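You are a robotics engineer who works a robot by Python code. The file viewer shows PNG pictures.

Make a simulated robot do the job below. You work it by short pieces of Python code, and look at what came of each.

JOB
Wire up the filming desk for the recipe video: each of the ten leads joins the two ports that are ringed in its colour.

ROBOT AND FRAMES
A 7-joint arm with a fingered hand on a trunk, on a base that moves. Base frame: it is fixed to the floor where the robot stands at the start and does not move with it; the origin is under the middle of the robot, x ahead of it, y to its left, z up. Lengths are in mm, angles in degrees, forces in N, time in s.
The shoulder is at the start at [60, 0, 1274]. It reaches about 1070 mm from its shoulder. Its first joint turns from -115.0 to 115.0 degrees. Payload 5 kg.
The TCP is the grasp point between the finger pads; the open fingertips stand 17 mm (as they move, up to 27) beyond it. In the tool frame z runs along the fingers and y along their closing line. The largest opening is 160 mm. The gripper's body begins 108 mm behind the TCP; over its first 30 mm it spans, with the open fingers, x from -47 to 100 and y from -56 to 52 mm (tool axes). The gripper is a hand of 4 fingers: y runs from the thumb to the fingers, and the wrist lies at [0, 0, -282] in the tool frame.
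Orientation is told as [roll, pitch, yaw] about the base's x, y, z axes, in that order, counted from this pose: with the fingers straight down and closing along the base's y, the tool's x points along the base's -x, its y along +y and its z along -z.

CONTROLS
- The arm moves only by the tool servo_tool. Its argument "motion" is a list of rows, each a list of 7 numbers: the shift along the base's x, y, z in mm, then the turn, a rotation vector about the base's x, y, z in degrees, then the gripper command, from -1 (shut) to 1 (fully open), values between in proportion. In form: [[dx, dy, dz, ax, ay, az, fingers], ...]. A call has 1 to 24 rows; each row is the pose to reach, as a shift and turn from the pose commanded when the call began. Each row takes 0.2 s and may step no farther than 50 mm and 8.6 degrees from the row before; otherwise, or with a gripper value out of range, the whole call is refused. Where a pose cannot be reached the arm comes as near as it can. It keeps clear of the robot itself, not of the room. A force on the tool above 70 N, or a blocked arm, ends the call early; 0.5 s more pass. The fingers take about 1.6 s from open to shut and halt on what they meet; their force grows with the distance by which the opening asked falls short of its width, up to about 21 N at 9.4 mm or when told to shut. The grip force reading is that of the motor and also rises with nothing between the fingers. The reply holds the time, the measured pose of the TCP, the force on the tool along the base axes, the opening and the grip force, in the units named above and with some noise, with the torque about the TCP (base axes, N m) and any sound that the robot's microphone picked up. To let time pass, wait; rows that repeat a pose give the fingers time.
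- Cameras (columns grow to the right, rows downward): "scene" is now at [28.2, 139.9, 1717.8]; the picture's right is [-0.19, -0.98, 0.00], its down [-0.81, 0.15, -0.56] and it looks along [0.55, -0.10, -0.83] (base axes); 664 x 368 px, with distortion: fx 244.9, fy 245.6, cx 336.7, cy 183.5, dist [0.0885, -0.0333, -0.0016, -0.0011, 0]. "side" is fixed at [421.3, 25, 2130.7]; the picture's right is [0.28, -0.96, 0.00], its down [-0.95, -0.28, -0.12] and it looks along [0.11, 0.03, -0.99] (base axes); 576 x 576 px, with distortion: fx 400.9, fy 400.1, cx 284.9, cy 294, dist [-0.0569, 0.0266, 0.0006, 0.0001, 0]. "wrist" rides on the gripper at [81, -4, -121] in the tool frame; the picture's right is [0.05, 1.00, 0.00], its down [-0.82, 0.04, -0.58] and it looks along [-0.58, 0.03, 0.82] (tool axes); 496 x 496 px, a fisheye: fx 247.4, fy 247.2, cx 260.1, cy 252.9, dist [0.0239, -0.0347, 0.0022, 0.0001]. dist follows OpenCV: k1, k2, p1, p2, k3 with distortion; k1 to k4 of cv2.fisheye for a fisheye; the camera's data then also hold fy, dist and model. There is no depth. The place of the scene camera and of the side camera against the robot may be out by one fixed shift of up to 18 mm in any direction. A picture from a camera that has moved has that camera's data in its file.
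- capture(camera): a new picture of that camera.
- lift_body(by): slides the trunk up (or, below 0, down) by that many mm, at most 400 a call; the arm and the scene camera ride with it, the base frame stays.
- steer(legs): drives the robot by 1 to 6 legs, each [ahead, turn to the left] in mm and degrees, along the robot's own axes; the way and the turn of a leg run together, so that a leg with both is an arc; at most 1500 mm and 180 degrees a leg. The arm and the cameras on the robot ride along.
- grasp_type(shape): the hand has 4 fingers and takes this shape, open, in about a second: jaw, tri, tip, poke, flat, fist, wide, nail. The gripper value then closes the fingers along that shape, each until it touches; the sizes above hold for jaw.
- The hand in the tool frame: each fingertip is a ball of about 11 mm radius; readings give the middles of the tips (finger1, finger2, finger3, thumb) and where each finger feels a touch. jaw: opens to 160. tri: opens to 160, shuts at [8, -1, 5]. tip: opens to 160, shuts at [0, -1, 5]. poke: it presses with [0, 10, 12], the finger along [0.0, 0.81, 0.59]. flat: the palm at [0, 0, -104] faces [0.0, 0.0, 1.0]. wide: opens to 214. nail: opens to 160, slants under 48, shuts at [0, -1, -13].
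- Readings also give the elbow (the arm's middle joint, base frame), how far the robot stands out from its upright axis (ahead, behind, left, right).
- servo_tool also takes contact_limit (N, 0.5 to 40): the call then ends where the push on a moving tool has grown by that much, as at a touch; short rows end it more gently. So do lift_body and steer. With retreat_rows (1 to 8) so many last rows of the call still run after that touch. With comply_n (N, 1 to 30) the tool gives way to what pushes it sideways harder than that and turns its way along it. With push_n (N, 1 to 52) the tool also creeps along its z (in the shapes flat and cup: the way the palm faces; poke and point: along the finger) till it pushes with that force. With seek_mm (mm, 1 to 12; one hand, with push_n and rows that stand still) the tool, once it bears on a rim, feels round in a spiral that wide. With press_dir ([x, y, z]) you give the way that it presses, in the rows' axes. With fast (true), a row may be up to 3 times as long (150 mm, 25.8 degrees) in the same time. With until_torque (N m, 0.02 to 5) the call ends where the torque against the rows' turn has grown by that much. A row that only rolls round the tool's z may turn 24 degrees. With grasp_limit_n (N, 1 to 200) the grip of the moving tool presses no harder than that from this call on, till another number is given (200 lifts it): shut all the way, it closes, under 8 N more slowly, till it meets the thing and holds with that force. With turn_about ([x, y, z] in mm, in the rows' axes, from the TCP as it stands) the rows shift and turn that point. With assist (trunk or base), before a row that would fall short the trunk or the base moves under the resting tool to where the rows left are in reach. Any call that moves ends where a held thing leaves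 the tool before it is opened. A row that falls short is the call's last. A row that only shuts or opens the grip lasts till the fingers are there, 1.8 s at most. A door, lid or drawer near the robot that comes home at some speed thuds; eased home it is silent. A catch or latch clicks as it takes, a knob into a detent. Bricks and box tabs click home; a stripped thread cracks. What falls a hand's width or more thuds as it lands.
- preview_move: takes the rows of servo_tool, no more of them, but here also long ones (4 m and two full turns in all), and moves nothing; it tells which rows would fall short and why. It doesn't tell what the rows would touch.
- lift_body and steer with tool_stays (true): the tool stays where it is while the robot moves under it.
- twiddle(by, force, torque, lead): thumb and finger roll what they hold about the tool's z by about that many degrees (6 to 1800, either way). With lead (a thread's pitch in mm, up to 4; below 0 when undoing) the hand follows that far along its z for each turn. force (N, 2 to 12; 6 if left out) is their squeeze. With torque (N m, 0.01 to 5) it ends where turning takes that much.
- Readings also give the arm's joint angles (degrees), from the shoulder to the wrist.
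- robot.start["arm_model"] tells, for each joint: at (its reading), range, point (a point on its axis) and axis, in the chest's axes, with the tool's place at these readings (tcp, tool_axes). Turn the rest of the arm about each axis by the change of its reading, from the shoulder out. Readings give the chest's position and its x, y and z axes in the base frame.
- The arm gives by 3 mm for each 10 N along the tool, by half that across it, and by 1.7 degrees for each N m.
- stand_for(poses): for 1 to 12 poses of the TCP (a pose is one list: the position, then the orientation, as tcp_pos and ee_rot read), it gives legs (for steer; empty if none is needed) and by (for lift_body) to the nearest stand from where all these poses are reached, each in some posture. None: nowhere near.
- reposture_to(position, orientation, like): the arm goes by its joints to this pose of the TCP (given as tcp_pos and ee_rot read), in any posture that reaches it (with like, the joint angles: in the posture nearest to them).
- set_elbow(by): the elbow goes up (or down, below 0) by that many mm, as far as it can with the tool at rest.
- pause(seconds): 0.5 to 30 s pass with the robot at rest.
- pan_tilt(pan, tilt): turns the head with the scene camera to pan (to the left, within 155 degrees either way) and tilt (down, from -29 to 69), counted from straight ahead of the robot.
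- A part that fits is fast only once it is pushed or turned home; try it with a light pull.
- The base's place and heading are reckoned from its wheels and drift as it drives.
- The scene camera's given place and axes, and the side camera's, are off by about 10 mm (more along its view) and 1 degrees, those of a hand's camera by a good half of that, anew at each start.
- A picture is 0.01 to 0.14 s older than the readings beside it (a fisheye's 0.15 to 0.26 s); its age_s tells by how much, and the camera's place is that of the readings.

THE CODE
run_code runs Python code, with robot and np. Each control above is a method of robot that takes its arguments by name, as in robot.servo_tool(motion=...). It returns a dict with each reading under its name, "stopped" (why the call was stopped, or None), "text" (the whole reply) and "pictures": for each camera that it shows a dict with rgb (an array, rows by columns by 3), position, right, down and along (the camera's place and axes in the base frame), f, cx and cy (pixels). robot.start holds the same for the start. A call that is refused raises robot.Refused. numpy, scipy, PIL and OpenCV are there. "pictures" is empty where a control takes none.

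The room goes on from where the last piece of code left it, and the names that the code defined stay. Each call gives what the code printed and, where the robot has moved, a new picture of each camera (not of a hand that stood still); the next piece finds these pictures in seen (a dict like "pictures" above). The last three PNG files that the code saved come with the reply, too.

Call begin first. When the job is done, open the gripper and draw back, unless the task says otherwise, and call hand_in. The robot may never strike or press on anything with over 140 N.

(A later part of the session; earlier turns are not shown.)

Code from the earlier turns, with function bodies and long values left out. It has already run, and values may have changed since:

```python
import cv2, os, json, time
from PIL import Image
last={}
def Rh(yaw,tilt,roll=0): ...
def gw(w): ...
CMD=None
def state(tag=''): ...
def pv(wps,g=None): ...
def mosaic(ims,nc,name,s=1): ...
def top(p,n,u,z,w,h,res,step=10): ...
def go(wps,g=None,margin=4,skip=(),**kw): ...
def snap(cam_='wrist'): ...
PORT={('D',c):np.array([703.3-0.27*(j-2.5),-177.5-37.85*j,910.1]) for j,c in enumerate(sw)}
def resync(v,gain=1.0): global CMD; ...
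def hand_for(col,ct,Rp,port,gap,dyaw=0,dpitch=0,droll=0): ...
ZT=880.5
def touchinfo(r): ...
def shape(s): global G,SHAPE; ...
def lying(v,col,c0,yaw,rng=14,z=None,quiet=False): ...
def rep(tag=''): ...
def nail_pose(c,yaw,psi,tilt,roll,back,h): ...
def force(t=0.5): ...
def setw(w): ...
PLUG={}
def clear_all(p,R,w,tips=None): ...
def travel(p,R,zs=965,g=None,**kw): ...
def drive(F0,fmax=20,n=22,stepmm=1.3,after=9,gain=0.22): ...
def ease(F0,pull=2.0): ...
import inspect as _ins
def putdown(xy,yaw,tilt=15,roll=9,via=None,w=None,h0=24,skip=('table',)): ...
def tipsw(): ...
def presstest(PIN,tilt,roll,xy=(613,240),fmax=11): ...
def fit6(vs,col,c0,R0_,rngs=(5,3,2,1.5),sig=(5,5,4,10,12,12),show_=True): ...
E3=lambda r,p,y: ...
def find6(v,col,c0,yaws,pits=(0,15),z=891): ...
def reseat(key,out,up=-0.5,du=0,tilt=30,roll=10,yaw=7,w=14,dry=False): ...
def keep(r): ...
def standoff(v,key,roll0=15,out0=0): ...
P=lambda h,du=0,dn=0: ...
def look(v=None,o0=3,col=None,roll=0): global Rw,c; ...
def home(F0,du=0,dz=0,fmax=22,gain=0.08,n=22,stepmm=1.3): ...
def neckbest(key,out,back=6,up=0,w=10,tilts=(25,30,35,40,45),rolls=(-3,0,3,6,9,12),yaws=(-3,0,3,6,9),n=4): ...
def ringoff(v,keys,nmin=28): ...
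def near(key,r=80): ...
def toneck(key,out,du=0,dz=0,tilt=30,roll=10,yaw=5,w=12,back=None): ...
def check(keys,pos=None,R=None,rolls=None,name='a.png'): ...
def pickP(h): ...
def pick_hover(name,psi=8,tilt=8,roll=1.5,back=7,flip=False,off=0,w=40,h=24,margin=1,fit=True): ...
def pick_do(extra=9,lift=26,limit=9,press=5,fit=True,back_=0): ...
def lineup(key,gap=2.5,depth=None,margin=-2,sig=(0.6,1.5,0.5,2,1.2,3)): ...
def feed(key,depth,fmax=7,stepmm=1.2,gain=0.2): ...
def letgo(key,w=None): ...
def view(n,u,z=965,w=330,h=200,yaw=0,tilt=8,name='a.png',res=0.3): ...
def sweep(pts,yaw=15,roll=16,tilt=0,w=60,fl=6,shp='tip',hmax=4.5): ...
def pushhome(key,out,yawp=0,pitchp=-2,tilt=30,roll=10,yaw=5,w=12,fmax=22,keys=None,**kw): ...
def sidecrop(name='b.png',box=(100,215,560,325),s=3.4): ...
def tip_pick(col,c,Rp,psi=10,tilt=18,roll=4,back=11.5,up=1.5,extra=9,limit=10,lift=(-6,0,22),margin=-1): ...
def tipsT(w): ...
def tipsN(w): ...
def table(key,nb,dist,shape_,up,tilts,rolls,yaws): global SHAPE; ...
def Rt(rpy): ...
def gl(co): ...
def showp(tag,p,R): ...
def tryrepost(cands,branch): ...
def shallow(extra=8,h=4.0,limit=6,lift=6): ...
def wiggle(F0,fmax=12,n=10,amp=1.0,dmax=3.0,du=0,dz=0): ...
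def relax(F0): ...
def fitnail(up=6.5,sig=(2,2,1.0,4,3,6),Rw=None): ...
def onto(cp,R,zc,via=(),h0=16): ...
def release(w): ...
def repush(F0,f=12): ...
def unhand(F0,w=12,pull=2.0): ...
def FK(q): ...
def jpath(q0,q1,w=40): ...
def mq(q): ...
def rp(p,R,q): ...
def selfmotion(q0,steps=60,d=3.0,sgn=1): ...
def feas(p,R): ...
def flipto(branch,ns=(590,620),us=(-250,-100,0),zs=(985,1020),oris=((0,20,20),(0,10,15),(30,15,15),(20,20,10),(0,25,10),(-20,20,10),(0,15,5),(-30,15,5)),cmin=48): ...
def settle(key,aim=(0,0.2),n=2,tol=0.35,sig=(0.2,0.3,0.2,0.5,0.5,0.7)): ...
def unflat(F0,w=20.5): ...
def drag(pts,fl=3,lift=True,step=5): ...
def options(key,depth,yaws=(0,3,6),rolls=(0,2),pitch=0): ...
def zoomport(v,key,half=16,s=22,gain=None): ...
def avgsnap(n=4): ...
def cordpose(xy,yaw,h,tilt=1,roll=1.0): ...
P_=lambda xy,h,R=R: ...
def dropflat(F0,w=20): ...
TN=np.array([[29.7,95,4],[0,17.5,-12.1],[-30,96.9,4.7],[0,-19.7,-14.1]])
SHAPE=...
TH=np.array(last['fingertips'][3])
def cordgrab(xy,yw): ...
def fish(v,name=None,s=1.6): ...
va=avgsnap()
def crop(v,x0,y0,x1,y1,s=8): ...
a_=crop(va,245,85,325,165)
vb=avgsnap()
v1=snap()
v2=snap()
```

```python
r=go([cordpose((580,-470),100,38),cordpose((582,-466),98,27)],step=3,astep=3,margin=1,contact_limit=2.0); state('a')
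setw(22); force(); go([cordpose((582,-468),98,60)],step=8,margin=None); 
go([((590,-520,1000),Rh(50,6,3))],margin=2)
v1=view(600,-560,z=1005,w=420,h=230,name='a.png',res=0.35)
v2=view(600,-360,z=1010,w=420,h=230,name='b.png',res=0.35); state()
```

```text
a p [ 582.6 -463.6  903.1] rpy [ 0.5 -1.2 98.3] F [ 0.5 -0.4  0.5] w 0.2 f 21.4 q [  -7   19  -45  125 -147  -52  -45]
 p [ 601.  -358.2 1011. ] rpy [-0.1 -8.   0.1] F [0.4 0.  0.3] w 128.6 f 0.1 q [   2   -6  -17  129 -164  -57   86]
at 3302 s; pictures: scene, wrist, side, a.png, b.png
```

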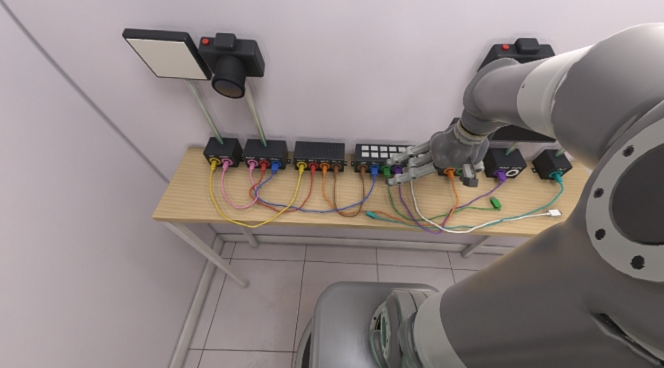

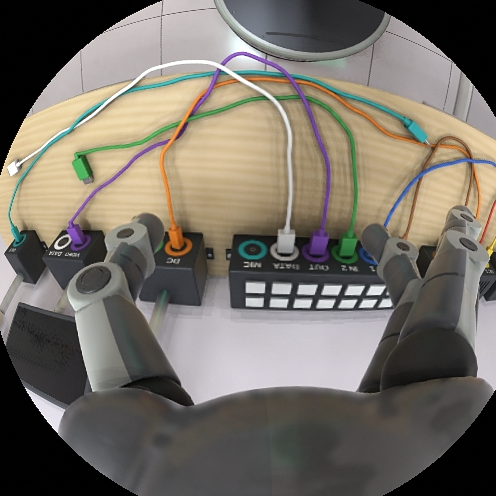

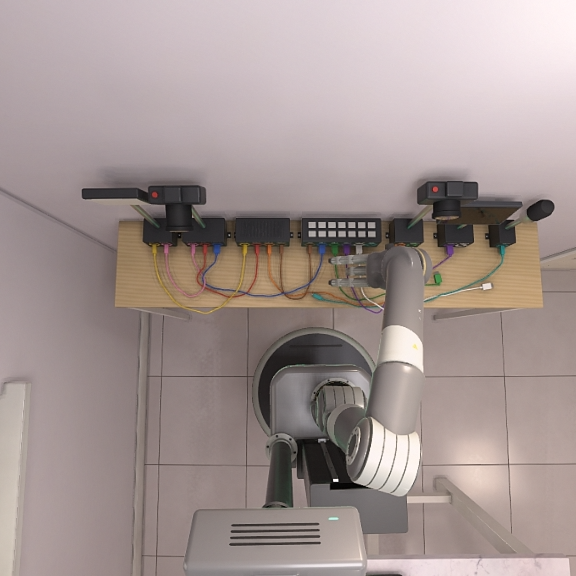

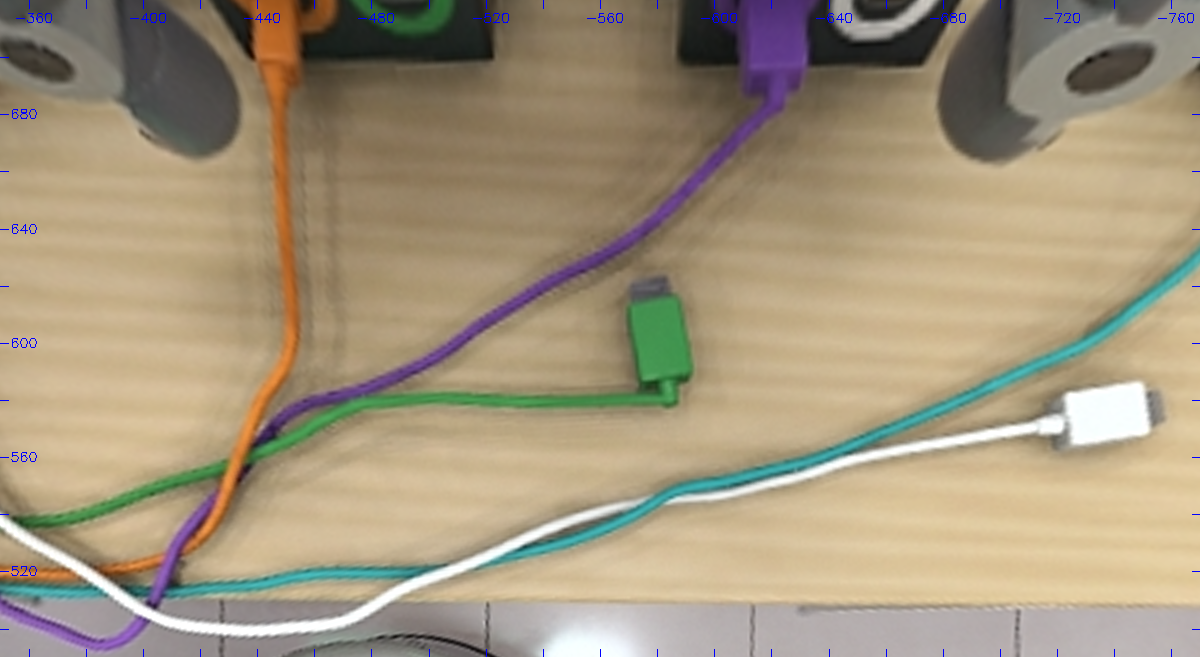

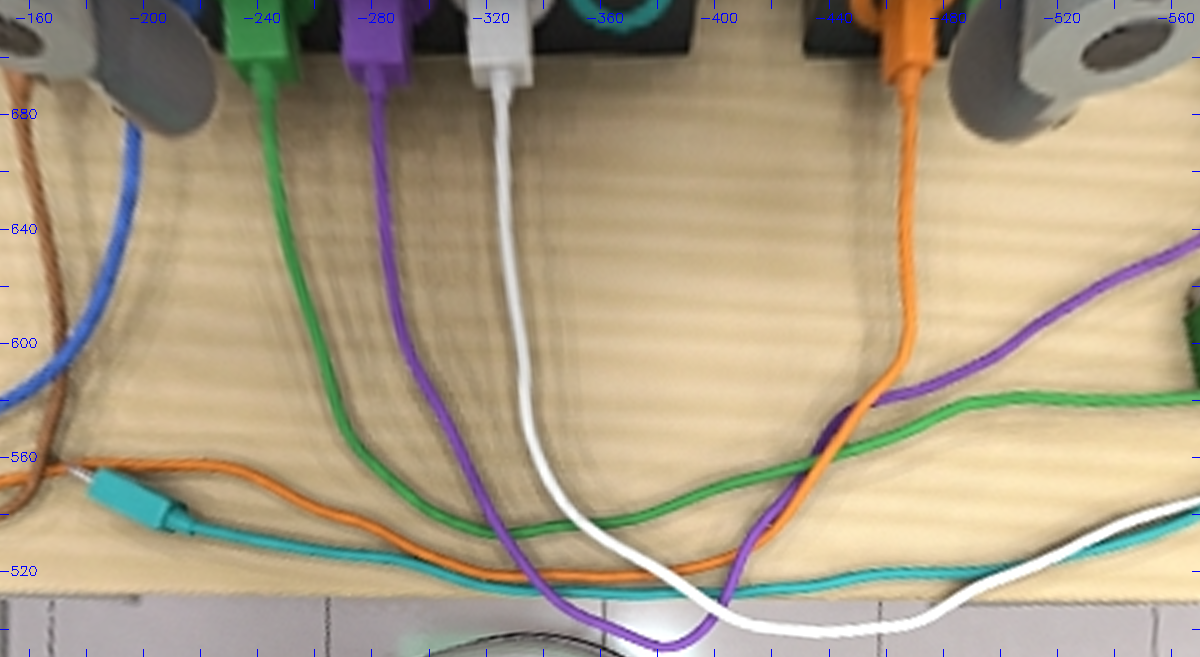

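```python
def sweep2(touch,paths,yaw=88,roll=12,tilt=3,w=60,fl=2.5,lift=35):
    "as sweep, but the desk's height is felt at 'touch' first; each path may start off the desk"
    if SHAPE!='tip': shape('tip')
    setw(w); TH_=np.array(last['fingertips'][3]); R=Rh(yaw,tilt,roll); P_=lambda xy,h:(np.array([xy[0],xy[1],ZT+12+h])-R@TH_,R)
    travel(*P_(touch,28),margin=1); v=snap(); resync(v,0.8)
    r=go([P_(touch,9),P_(touch,-3)],step=2,margin=None,contact_limit=2,quiet=True); v0=snap(); h=(v0['tcp']+v0['R']@TH_)[2]-ZT-12; F=force(); print('thumb down at',round(h,1),F.round(1))
    z=CMD[0][2]+0.7+max(0,F[2])*0.3; at=lambda xy,dz=0:(np.r_[P_(xy,0)[0][:2],z+dz],R); vs=[]
    go([at(touch,lift)],step=8,margin=None,check=False)
    for pts in paths:
        go([at(pts[0],lift),at(pts[0],12)],step=12,margin=1); r=go([at(pts[0])],step=2,margin=None,contact_limit=2,quiet=True)
        if r['stopped']: print('stopped going down',r['stopped']); touchinfo(r)
        else: r=go([at(x) for x in pts[1:]],step=5,margin=None,contact_limit=fl); state('swept')
        vs.append(snap()); go([(CMD[0]+[0,0,lift],R)],step=8,margin=None,check=False)
    return vs
wps=[((590,-480,1000),Rh(20,8,4)),((560,-470,990),Rh(88,3,12))]; print(pv(wps)); go(wps,g=gw(60),margin=2); shape('tip'); setw(60); state()
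R=Rh(88,3,12)
for xy in ((545,-480),(500,-455),(555,-465),(495,-290),(555,-290)): print(xy,feas(np.array([*xy,ZT+15])-R@TH,R))
```

```text
(14, 'every row is in reach')
 p [ 559.8 -470.2  990.2] rpy [12.1 -3.  87.9] F [ 0.1 -0.1  0.3] w 60.2 f 0.1 q [  13   12  -22  114 -157  -79  -10]
(545, -480) {1: np.float64(21.55337153785706), -1: np.float64(2.10274239576853)}
(500, -455) {1: np.float64(13.135290920478553), -1: np.float64(-2.4147320751209804)}
(555, -465) {1: np.float64(21.4203103281705), -1: np.float64(2.7326391907632797)}
(495, -290) {1: np.float64(1.0641571437783455), -1: np.float64(1.0352185713244353)}
(555, -290) {1: np.float64(10.135306844258025), -1: np.float64(4.055539398132453)}
at 3308 s; pictures: scene, wrist, side
```

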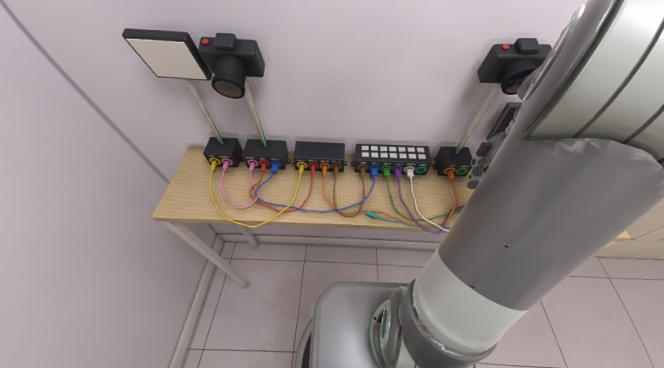

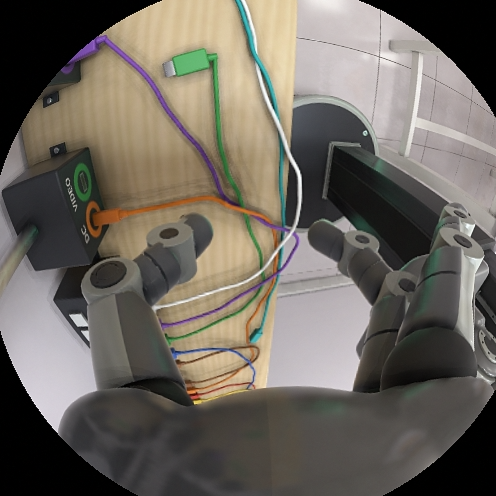

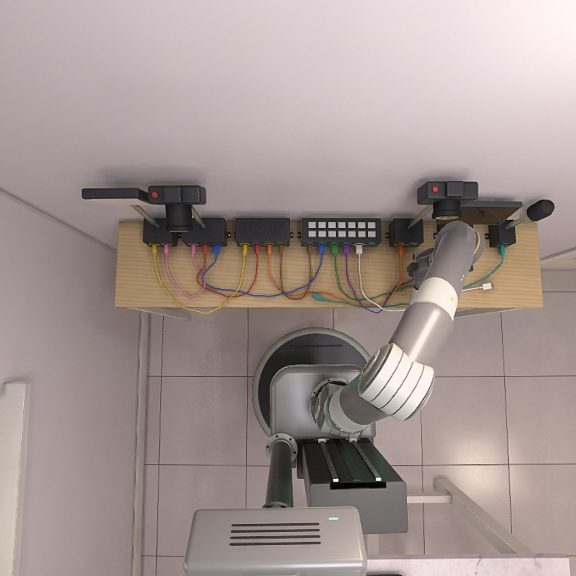

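```python
for yw,ti in ((0,0),(20,0),(40,0),(60,0),(40,-8),(60,-8)):
    R=Rh(yw,ti,12); print(yw,ti,[round(float(feas(np.array([*xy,ZT+15])-R@TH,R).get(-1,-99))) for xy in ((545,-480),(500,-455),(555,-465),(495,-290),(555,-290))])
v=snap(); Image.fromarray(top(v,560,-400,883,360,160,0.3,20)).save('b.png')
```

```text
0 0 [19, 11, 19, -1, 8]
20 0 [15, 11, 16, 0, 9]
40 0 [11, 7, 11, 0, 9]
60 0 [6, 1, 6, 1, 8]
40 -8 [4, 0, 5, 3, 8]
60 -8 [-3, -7, -2, -2, 2]
at 3309 s; pictures: scene, wrist, side, b.png
```

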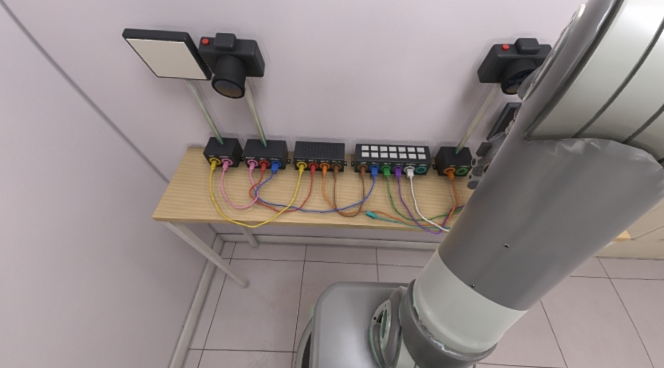

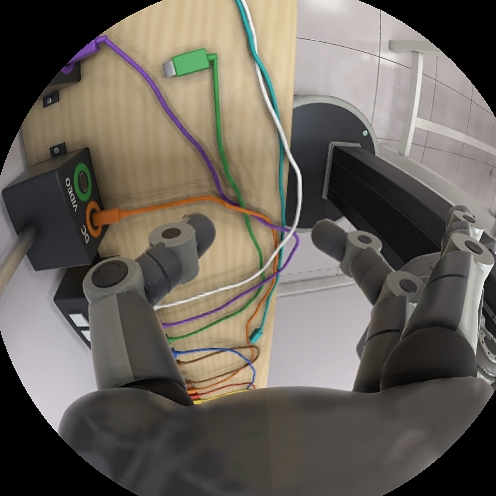

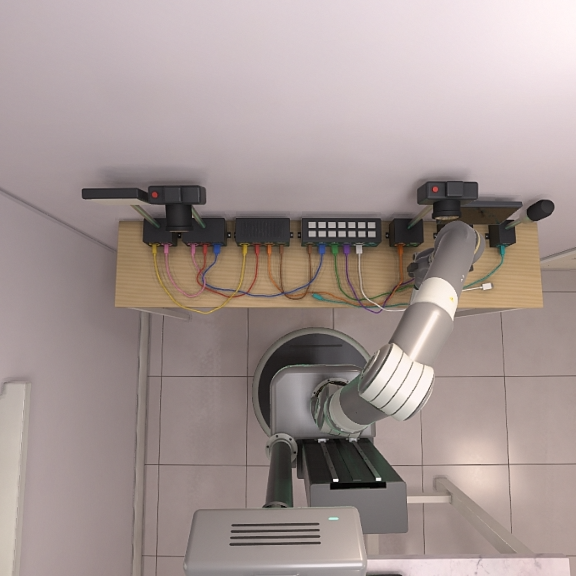

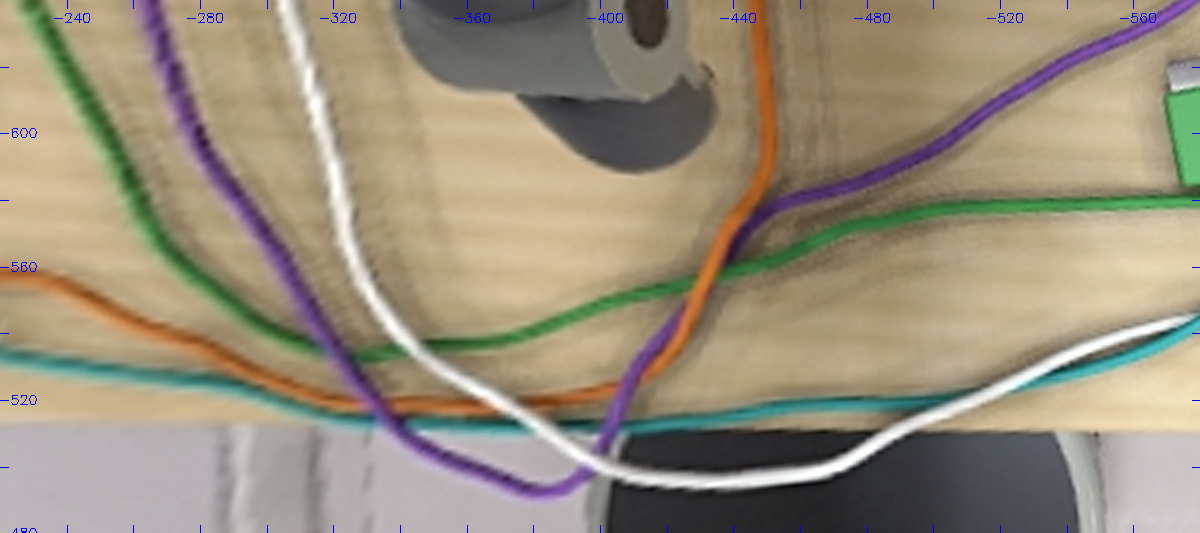

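```python
go([((560,-480,985),Rh(25,0,12))],margin=2)
vs=sweep2((548,-490),[[(504,-436),(530,-440),(552,-450)],[(507,-292),(535,-294),(556,-300)]],yaw=25,roll=12,tilt=0)
v=view(590,-380,z=1005,w=460,h=230,name='a.png',res=0.35,yaw=20); state()
```

```text
thumb down at 1.7 [ 0.1 -0.   2.3]
STOP stopped in row 7: the force on the tool changed by as much as was asked; the commanded pose now lies on the row's line, as far along as the tool got []
swept p [ 507.8 -400.5  909.6] rpy [12.   0.2 25. ] F [-0.3 -0.2  0.6] w 59.0 f 0.0 q [   9    8  -28  133 -152  -59   36]
STOP stopped in row 2: the force on the tool changed by as much as was asked; the commanded pose now lies on the row's line, as far along as the tool got []
swept p [ 489.6 -256.7  908.1] rpy [12.3  0.  24.9] F [-0.5 -0.2  0.1] w 58.8 f 0.0 q [  -2   -2  -16  145 -153  -53   56]
 p [ 592.4 -381.3 1002.9] rpy [ 0.2 -8.  19.9] F [-0.2 -0.3  0.1] w 131.0 f 0.2 q [   5   -4  -20  129 -159  -58   58]
at 3337 s; pictures: scene, wrist, side, a.png
```

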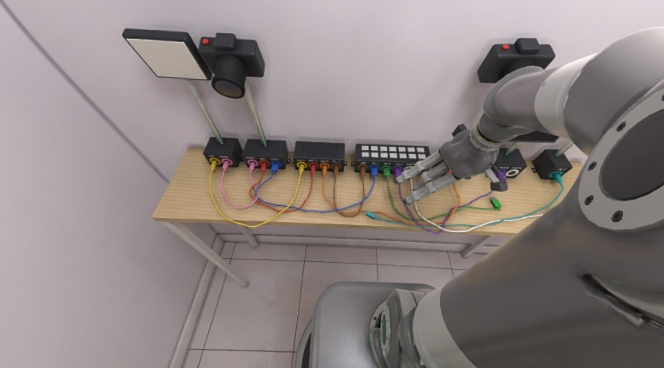

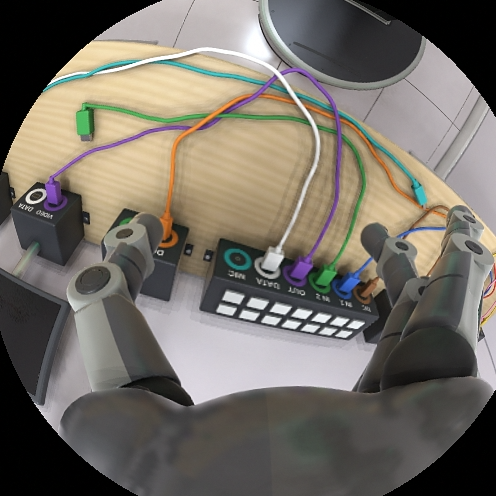

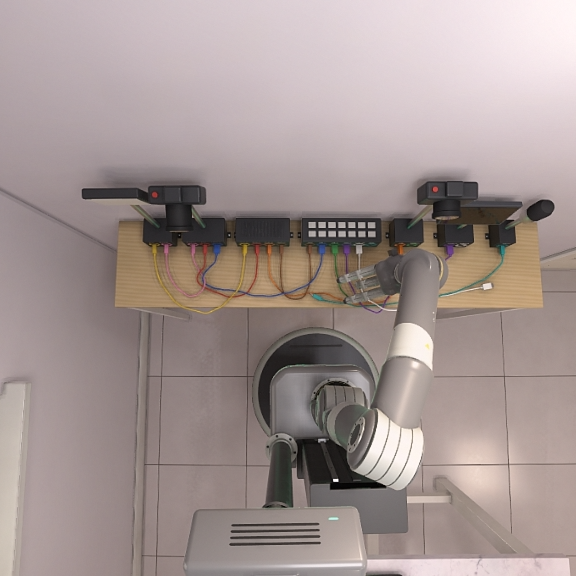

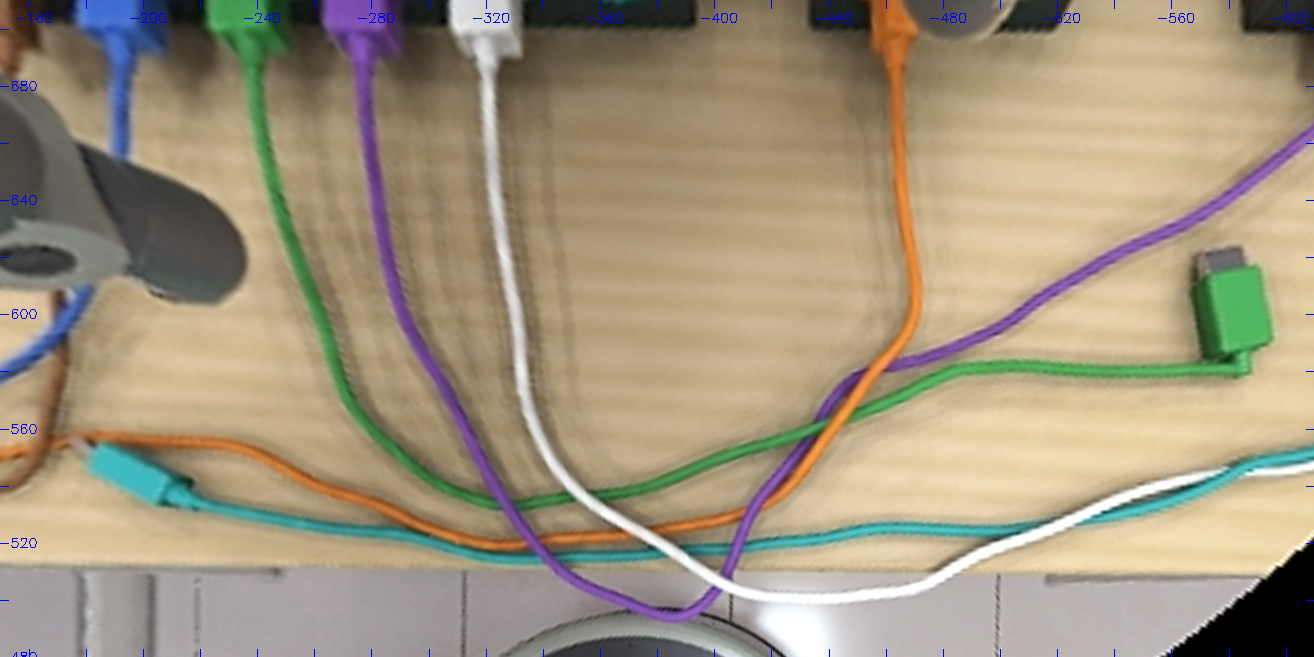

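```python
src=_ins.getsource(sweep2).replace("fl=2.5,lift=35)","fl=2.5,lift=35,dz0=0.7)").replace("CMD[0][2]+0.7+","CMD[0][2]+dz0+"); exec(src)
go([((560,-480,985),Rh(25,0,12))],margin=2,g=gw(60))
vs=sweep2((555,-500),[[(509,-442),(530,-444),(556,-455)],[(509,-288),(535,-292),(558,-300)]],yaw=25,roll=12,tilt=0,dz0=2.0,fl=3)
v=view(590,-380,z=1005,w=460,h=230,name='a.png',res=0.35,yaw=20); state()
```

```text
thumb down at 2.7 [-0.4 -0.2  0.5]
swept p [ 536.9 -415.6  909.8] rpy [12.   0.1 24.7] F [-0.2 -0.7 -0.3] w 59.2 f 0.0 q [  11   12  -26  128 -149  -61   36]
swept p [ 537.2 -258.6  910.3] rpy [11.9  0.1 24.7] F [-1.6 -0.1 -0.2] w 59.2 f 0.0 q [  -2    4  -15  138 -151  -54   57]
 p [ 588.8 -380.8 1000.5] rpy [ 0.2 -7.9 19.8] F [ 0.5 -0.2  0. ] w 129.0 f 0.1 q [   5   -4  -20  129 -159  -58   58]
at 3369 s; pictures: scene, wrist, side, a.png
```

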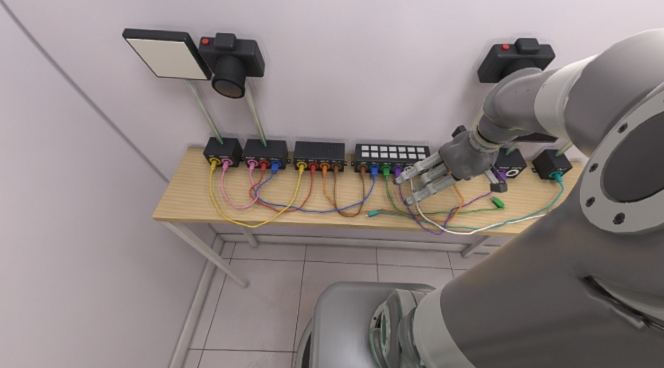

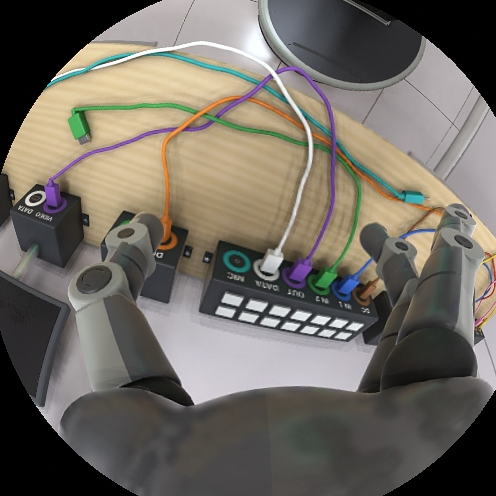

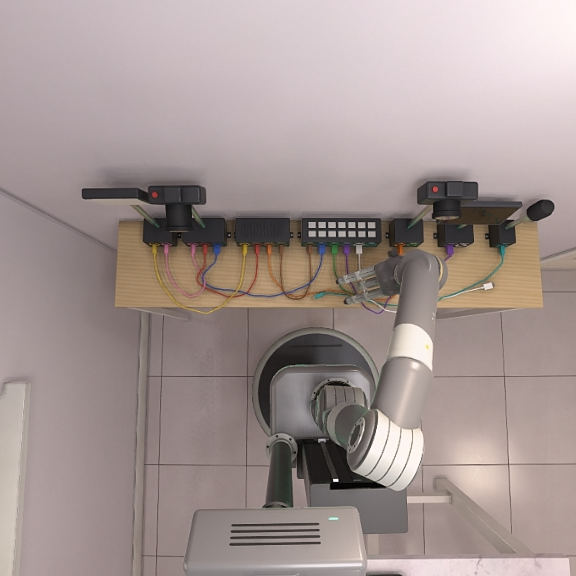

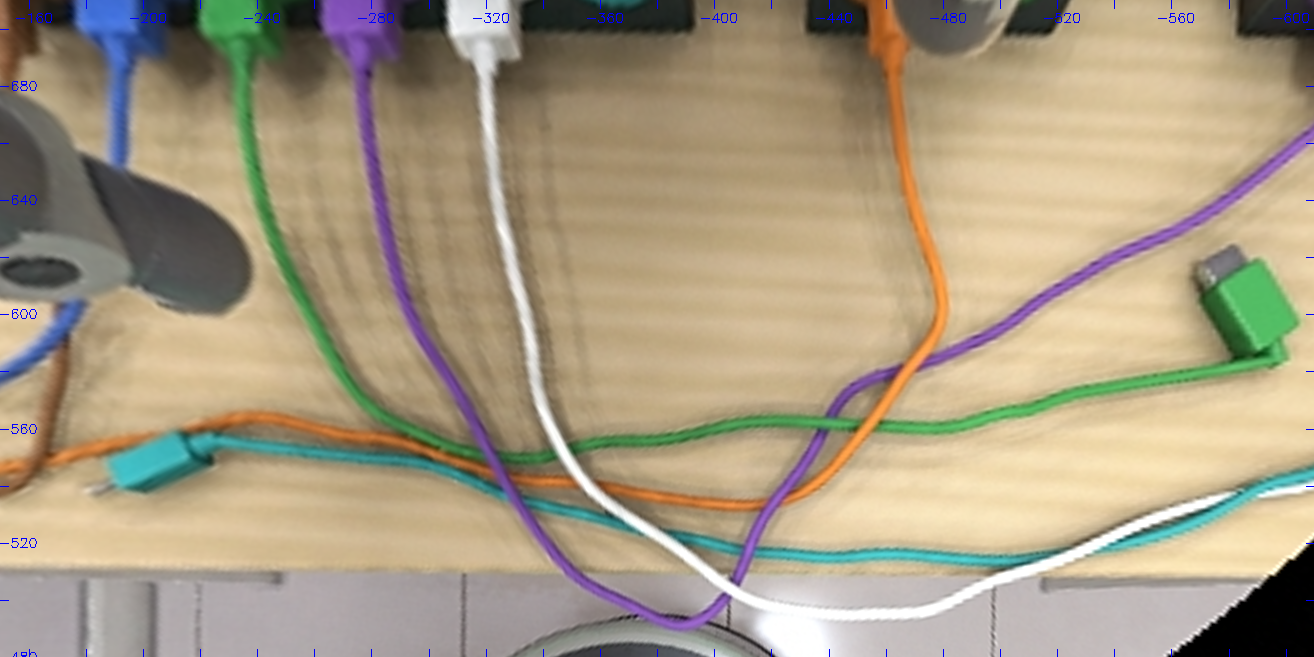

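```python
go([((560,-480,985),Rh(25,0,12))],margin=2,g=gw(60))
vs=sweep2((543,-470),[[(504,-458),(525,-462),(549,-470)]],yaw=25,roll=12,tilt=0,dz0=1.3,fl=3.5)
v=view(590,-480,z=1005,w=460,h=230,name='a.png',res=0.35,yaw=20); state()
Image.fromarray(top(vs[0],560,-470,883,260,140,0.3,20)).save('b.png')
```

```text
thumb down at 3.2 [-0.7  0.4  1.7]
swept p [ 531.2 -432.1  910.2] rpy [12.3 -0.2 25.2] F [-0.  -0.4  0.1] w 59.7 f 0.1 q [  12   14  -28  127 -149  -62   32]
 p [ 589.3 -480.  1003.3] rpy [ 0.5 -7.8 20.1] F [ 0.1  0.1 -0.2] w 129.7 f 0.0 q [  11    4  -29  121 -152  -62   41]
at 3390 s; pictures: scene, wrist, side, a.png, b.png
```

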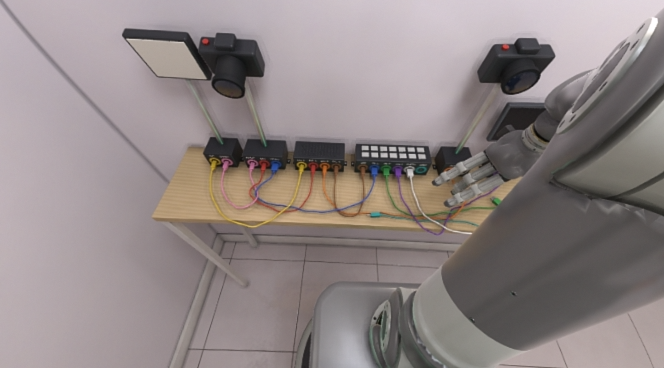

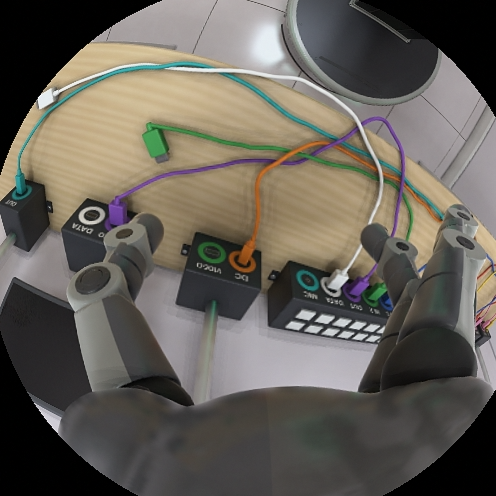

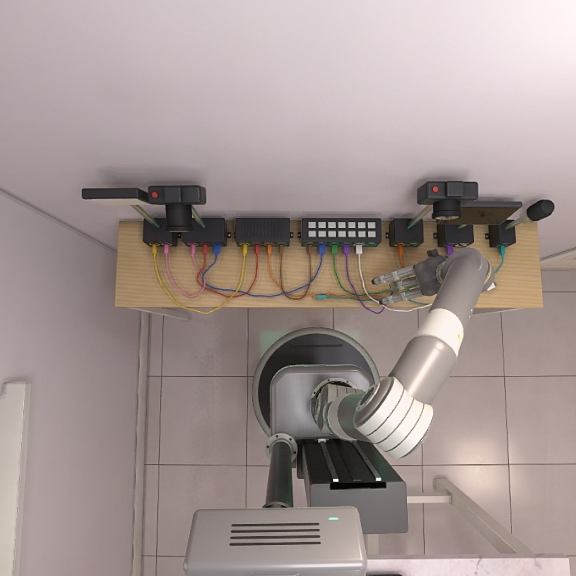

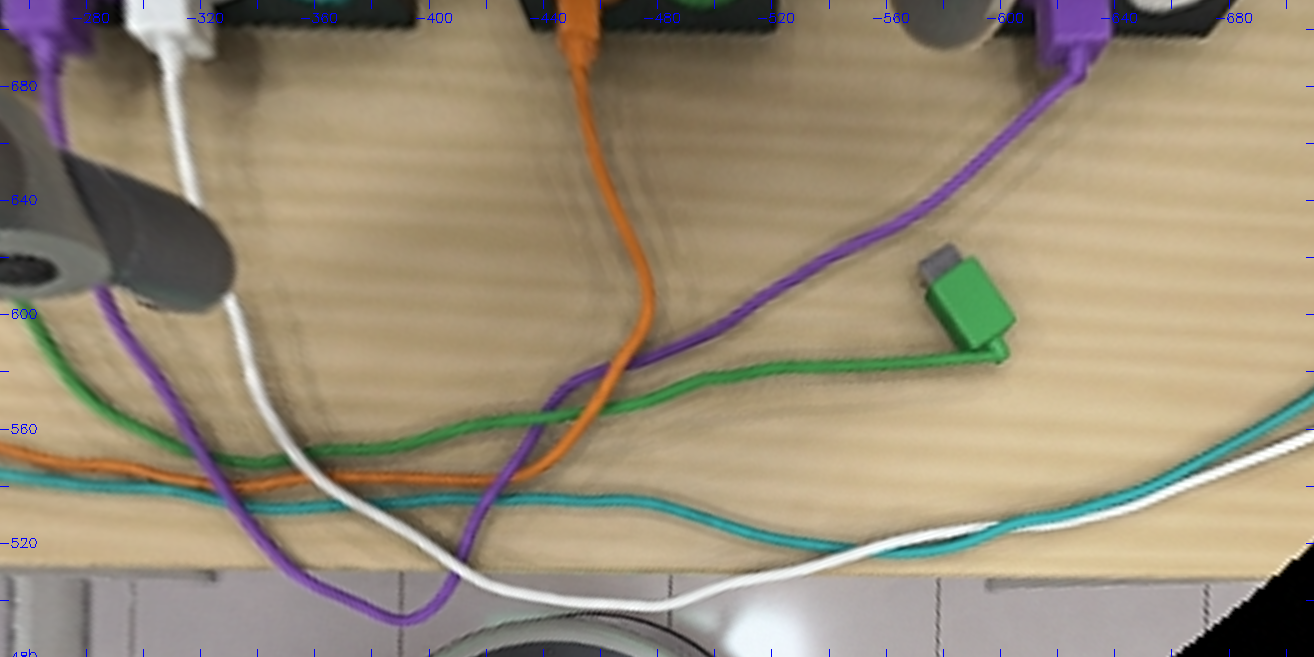

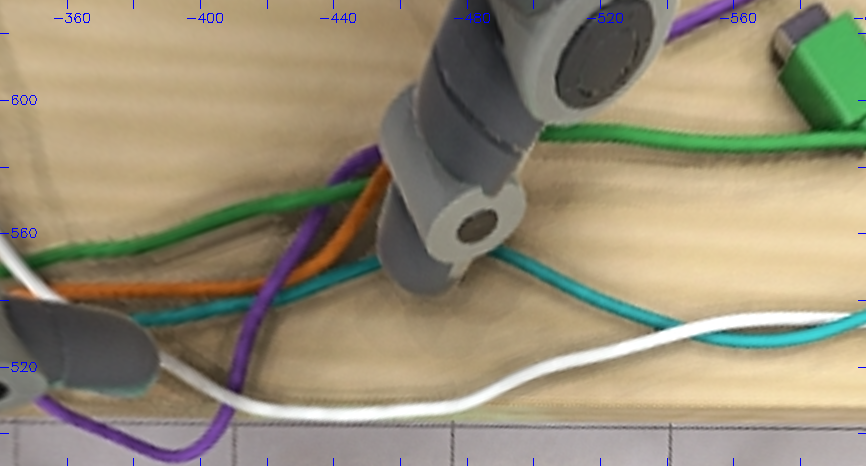

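```python
go([((580,-540,985),Rh(50,3,12))],margin=2,g=gw(60))
vs=sweep2((603,-552),[[(603,-556),(619,-578),(625,-596),(623,-606)]],yaw=50,roll=12,tilt=3,dz0=1.6,fl=3)
go([((600,-600,975),Rh(-15,8,2))],margin=2); setw(100); force(); v=snap(); resync(v,.8)
Image.fromarray(top(v,600,-590,886,260,170,0.25,10)).save('b.png')
```

```text
thumb down at 3.0 [-0.  -0.   0.6]
swept p [ 591.7 -578.3  911.9] rpy [11.8 -2.8 50.1] F [ 0.7 -0.   0.6] w 60.0 f 0.0 q [  23   32  -28  100 -142  -76    3]
at 3413 s; pictures: scene, wrist, side, b.png
```

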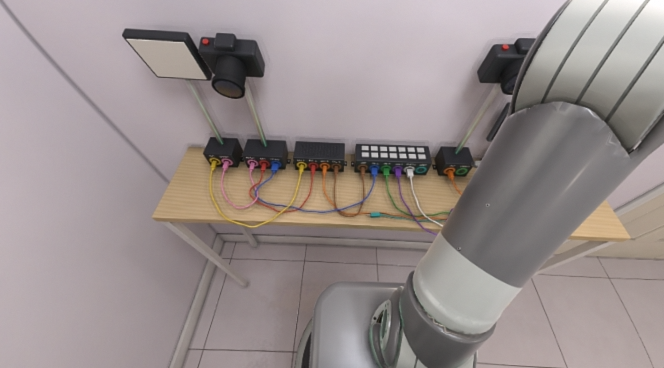

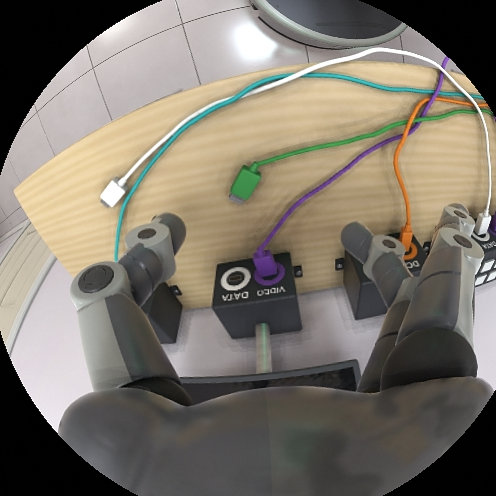

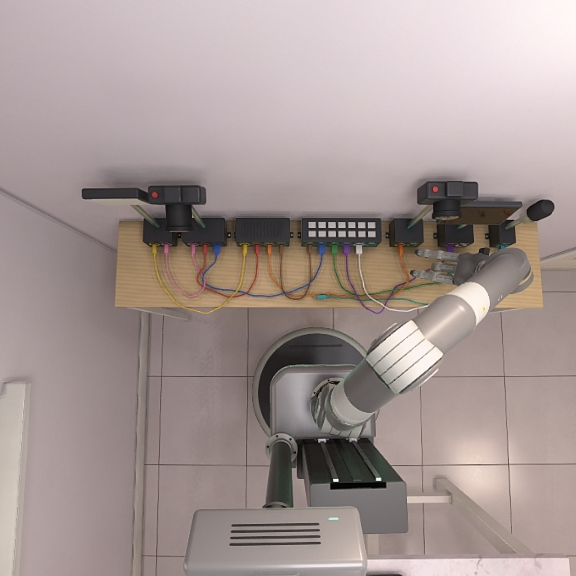

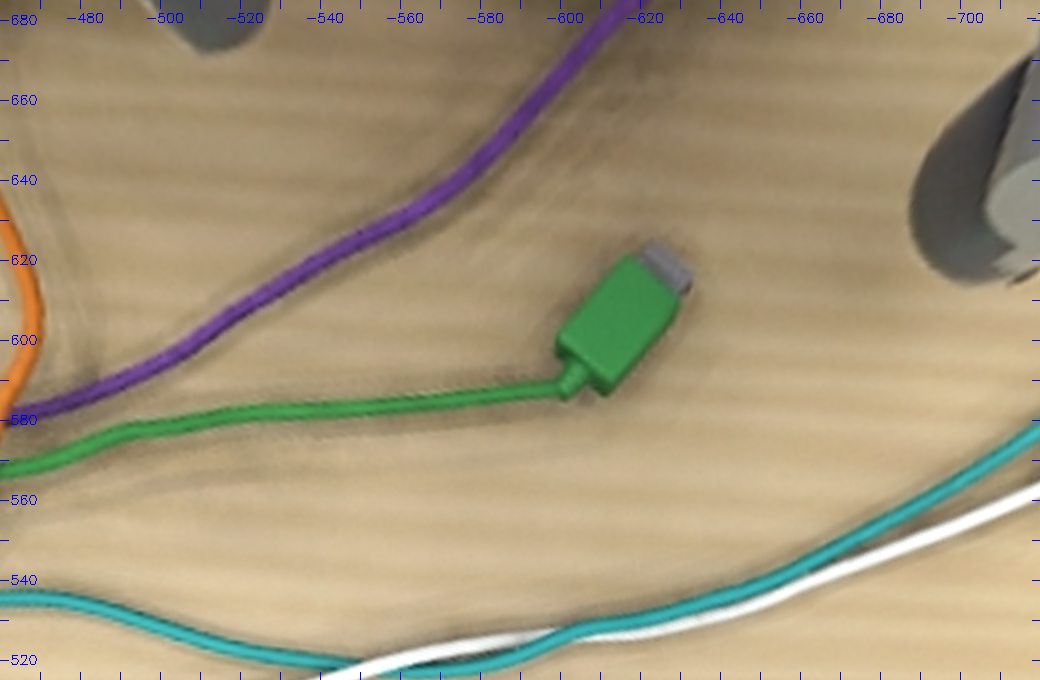

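```python
c,yaw,ov=lying(v,'green',(604,-614.5),-41); PLUG['green R']=(c,yaw); mosaic([ov],1,'a.png')
shape('nail'); setw(40)
key=('E','green')
def trial(key,psi,tilt,roll,back,dr,dy,dp,depth=4):
    c=np.array([0,0,ZT+6.]); p,R=nail_pose(c,0,psi,tilt,roll,back,0); ct=R.T@(c-p); Rp=R.T
    p2,R2=hand_for(key[1],ct,Rp,PORT[key],-depth,dyaw=dy,droll=dr,dpitch=dp); return clear_all(p2,R2,14,tips=TN)
for psi in (8,12):
  for tilt in (4,8):
    for dr in (1,3):
      for dp in (-2,-5): print(psi,tilt,dr,dp,trial(key,psi,tilt,2,9,dr,4,dp))
for psi in (12,16,20): p,R=nail_pose(c,yaw,psi,7,2,8,0); print(psi,{k:x for k,x in clear_all(p,R,30).items() if k[1]!='table'},feas(p,R))
```

```text
green lying at [ 602.3 -613.5  886.5] yaw -41.2 cover 0.78 n 51 med 0.13
8 4 1 -2 {('wrist', 'lens2'): -21.8, ('f2', 'rEorange'): -2.3, ('f2', 'pEorange'): -1.6, ('f1', 'table'): 8.0, ('f3', 'D'): 9.0}
8 4 1 -5 {('wrist', 'lens2'): -7.1, ('f2', 'rEorange'): -4.1, ('f2', 'pEorange'): -1.6, ('f1', 'table'): 4.1, ('f3', 'D'): 8.7}
8 4 3 -2 {('wrist', 'lens2'): -19.9, ('f2', 'pEorange'): -1.0, ('f2', 'rEorange'): -1.0, ('f3', 'D'): 9.1, ('f1', 'table'): 11.2}
8 4 3 -5 {('wrist', 'lens2'): -5.6, ('f2', 'rEorange'): -2.8, ('f2', 'pEorange'): -1.2, ('f1', 'table'): 7.3, ('f3', 'D'): 9.0}
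8 8 1 -2 {('wrist', 'lens2'): -2.6, ('f2', 'rEorange'): -2.2, ('f2', 'pEorange'): -1.3, ('f1', 'table'): 6.0, ('f3', 'D'): 8.3}
8 8 1 -5 {('f2', 'rEorange'): -4.0, ('f2', 'pEorange'): -1.3, ('f1', 'table'): 2.3, ('f3', 'D'): 8.1, ('th', 'E'): 11.8}
8 8 3 -2 {('f2', 'rEorange'): -1.0, ('f2', 'pEorange'): -0.8, ('wrist', 'lens2'): -0.8, ('f3', 'D'): 8.5, ('f1', 'table'): 9.3}
8 8 3 -5 {('f2', 'rEorange'): -2.7, ('f2', 'pEorange'): -1.0, ('f1', 'table'): 5.5, ('f3', 'D'): 8.5, ('th', 'E'): 11.7}
12 4 1 -2 {('wrist', 'lens2'): -22.6, ('f2', 'rEorange'): -1.4, ('f2', 'pEorange'): 0.5, ('f1', 'table'): 7.7, ('th', 'E'): 9.2}
12 4 1 -5 {('wrist', 'lens2'): -7.8, ('f2', 'rEorange'): -2.9, ('f2', 'pEorange'): 0.5, ('f1', 'table'): 3.5, ('th', 'E'): 9.5}
12 4 3 -2 {('wrist', 'lens2'): -20.3, ('f2', 'rEorange'): -0.3, ('f2', 'pEorange'): 0.9, ('th', 'E'): 9.2, ('f1', 'table'): 10.8}
12 4 3 -5 {('wrist', 'lens2'): -6.1, ('f2', 'rEorange'): -1.8, ('f2', 'pEorange'): 0.8, ('f1', 'table'): 6.6, ('th', 'E'): 9.5}
12 8 1 -2 {('wrist', 'lens2'): -3.3, ('f2', 'rEorange'): -1.3, ('f2', 'pEorange'): 0.7, ('f1', 'table'): 5.8, ('th', 'E'): 9.4}
12 8 1 -5 {('f2', 'rEorange'): -2.6, ('f2', 'pEorange'): 0.8, ('f1', 'table'): 1.7, ('th', 'E'): 9.7, ('wrist', 'lens2'): 11.4}
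12 8 3 -2 {('wrist', 'lens2'): -1.1, ('f2', 'rEorange'): -0.2, ('f2', 'pEorange'): 1.2, ('f1', 'table'): 8.9, ('th', 'E'): 9.4}
12 8 3 -5 {('f2', 'rEorange'): -1.6, ('f2', 'pEorange'): 1.1, ('f1', 'table'): 4.8, ('th', 'E'): 9.7}
12 {('f3', 'E'): 7.1} {1: np.float64(33.49653802810087), -1: np.float64(19.89116683822499)}
16 {} {1: np.float64(33.74563990125807), -1: np.float64(20.602436672271438)}
20 {} {1: np.float64(34.01878005231009), -1: np.float64(21.252772454334377)}
at 3417 s; pictures: scene, wrist, side, a.png
```

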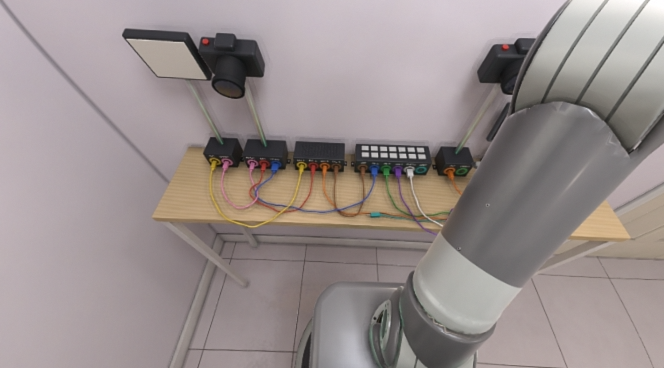

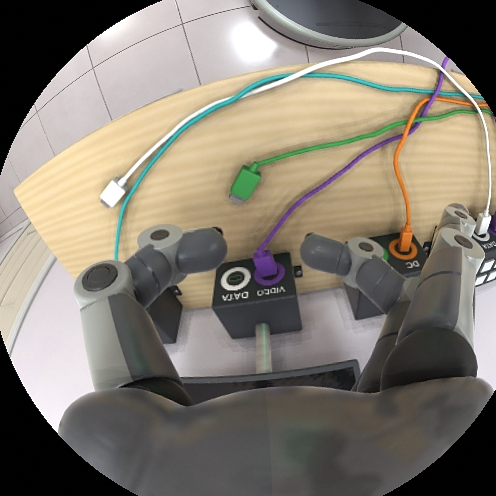

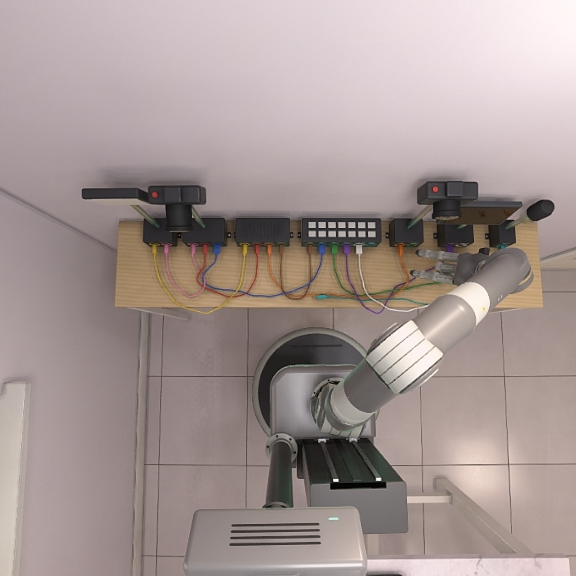

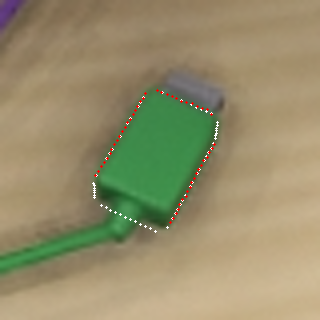

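```python
v,ov=pick_hover('green R',psi=15,tilt=9.5,roll=1.5,back=7.5,w=38)
ims=pick_do(extra=6,lift=26,limit=8,press=6); mosaic([cv2.resize(ov,(648,648))]+ims,3,'a.png',0.8); rep()
options(key,4,yaws=(2,4),rolls=(1,3),pitch=-2)
```

```text
green lying at [ 603.  -612.7  886.5] yaw -40.6 cover 0.75 n 51 med 0.43
hover p [ 600.2 -606.7  905.1] rpy [  1.2  -9.7 -26.2] F [-0.1 -0.   0.1] w 38.1 f 0.1 q [  13   26  -41  115 -134  -48   54]
{}
   th at [7.6, -17.2, -2.6] rel [ 7.6  8.9 11.9] world [ 586.1 -620.2  879.9]
down: pinch height 11.3 off [-6.4 -0.1  5.3]
lifted p [ 599.8 -609.3  902.9] rpy [  1.3  -9.7 -25.8] F [ 0.4  0.4 -0.6] w 14.3 f 8.1 q [  14   26  -40  115 -134  -48   54]
green held: d [ 0.2  0.4 -0.2  1.4  0.8 -5.2] n 57 11 med 0.25 rpy [  0.4   0.7 -35.9] pinch [-7.6 -0.4  5.8]
skew 10.4
 p [ 599.8 -609.3  902.9] rpy [  1.3  -9.7 -25.8] F [ 0.4  0.4 -0.6] w 14.3 f 8.1 q [  14   26  -40  115 -134  -48   54]
   tips [[30.4, 94.4, 4.8], [0.3, 16.6, -12.0], [-29.6, 95.1, 3.4], [-0.3, -20.6, -13.7]]
   f2 at [1.6, 9.4, -12.4] rel [ 1.3 -7.2 -0.4] world [ 600.5 -599.5  915.1]
   th at [-2.1, -11.1, -12.2] rel [-1.8  9.5  1.5] world [ 594.9 -619.6  915. ]
roll 1 yaw 2 [  1. -12.  12.] {('f2', 'rEorange'): -2.9, ('f2', 'pEorange'): -2.2, ('f1', 'table'): 2.5, ('f3', 'D'): 7.2, ('wrist', 'lens2'): 7.4}
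roll 1 yaw 4 [  1. -12.  14.] {('f2', 'rEorange'): -2.5, ('f2', 'pEorange'): -0.7, ('f1', 'table'): 2.5, ('wrist', 'lens2'): 7.0, ('th', 'E'): 8.8}
roll 3 yaw 2 [  3. -13.  11.] {('f2', 'pEorange'): -1.7, ('f2', 'rEorange'): -1.7, ('f1', 'table'): 5.6, ('f3', 'D'): 7.3, ('wrist', 'lens2'): 8.6}
roll 3 yaw 4 [  3. -13.  13.] {('f2', 'rEorange'): -1.2, ('f2', 'pEorange'): -0.2, ('f1', 'table'): 5.6, ('wrist', 'lens2'): 8.3, ('th', 'E'): 8.8}
at 3430 s; pictures: scene, wrist, side, a.png
```

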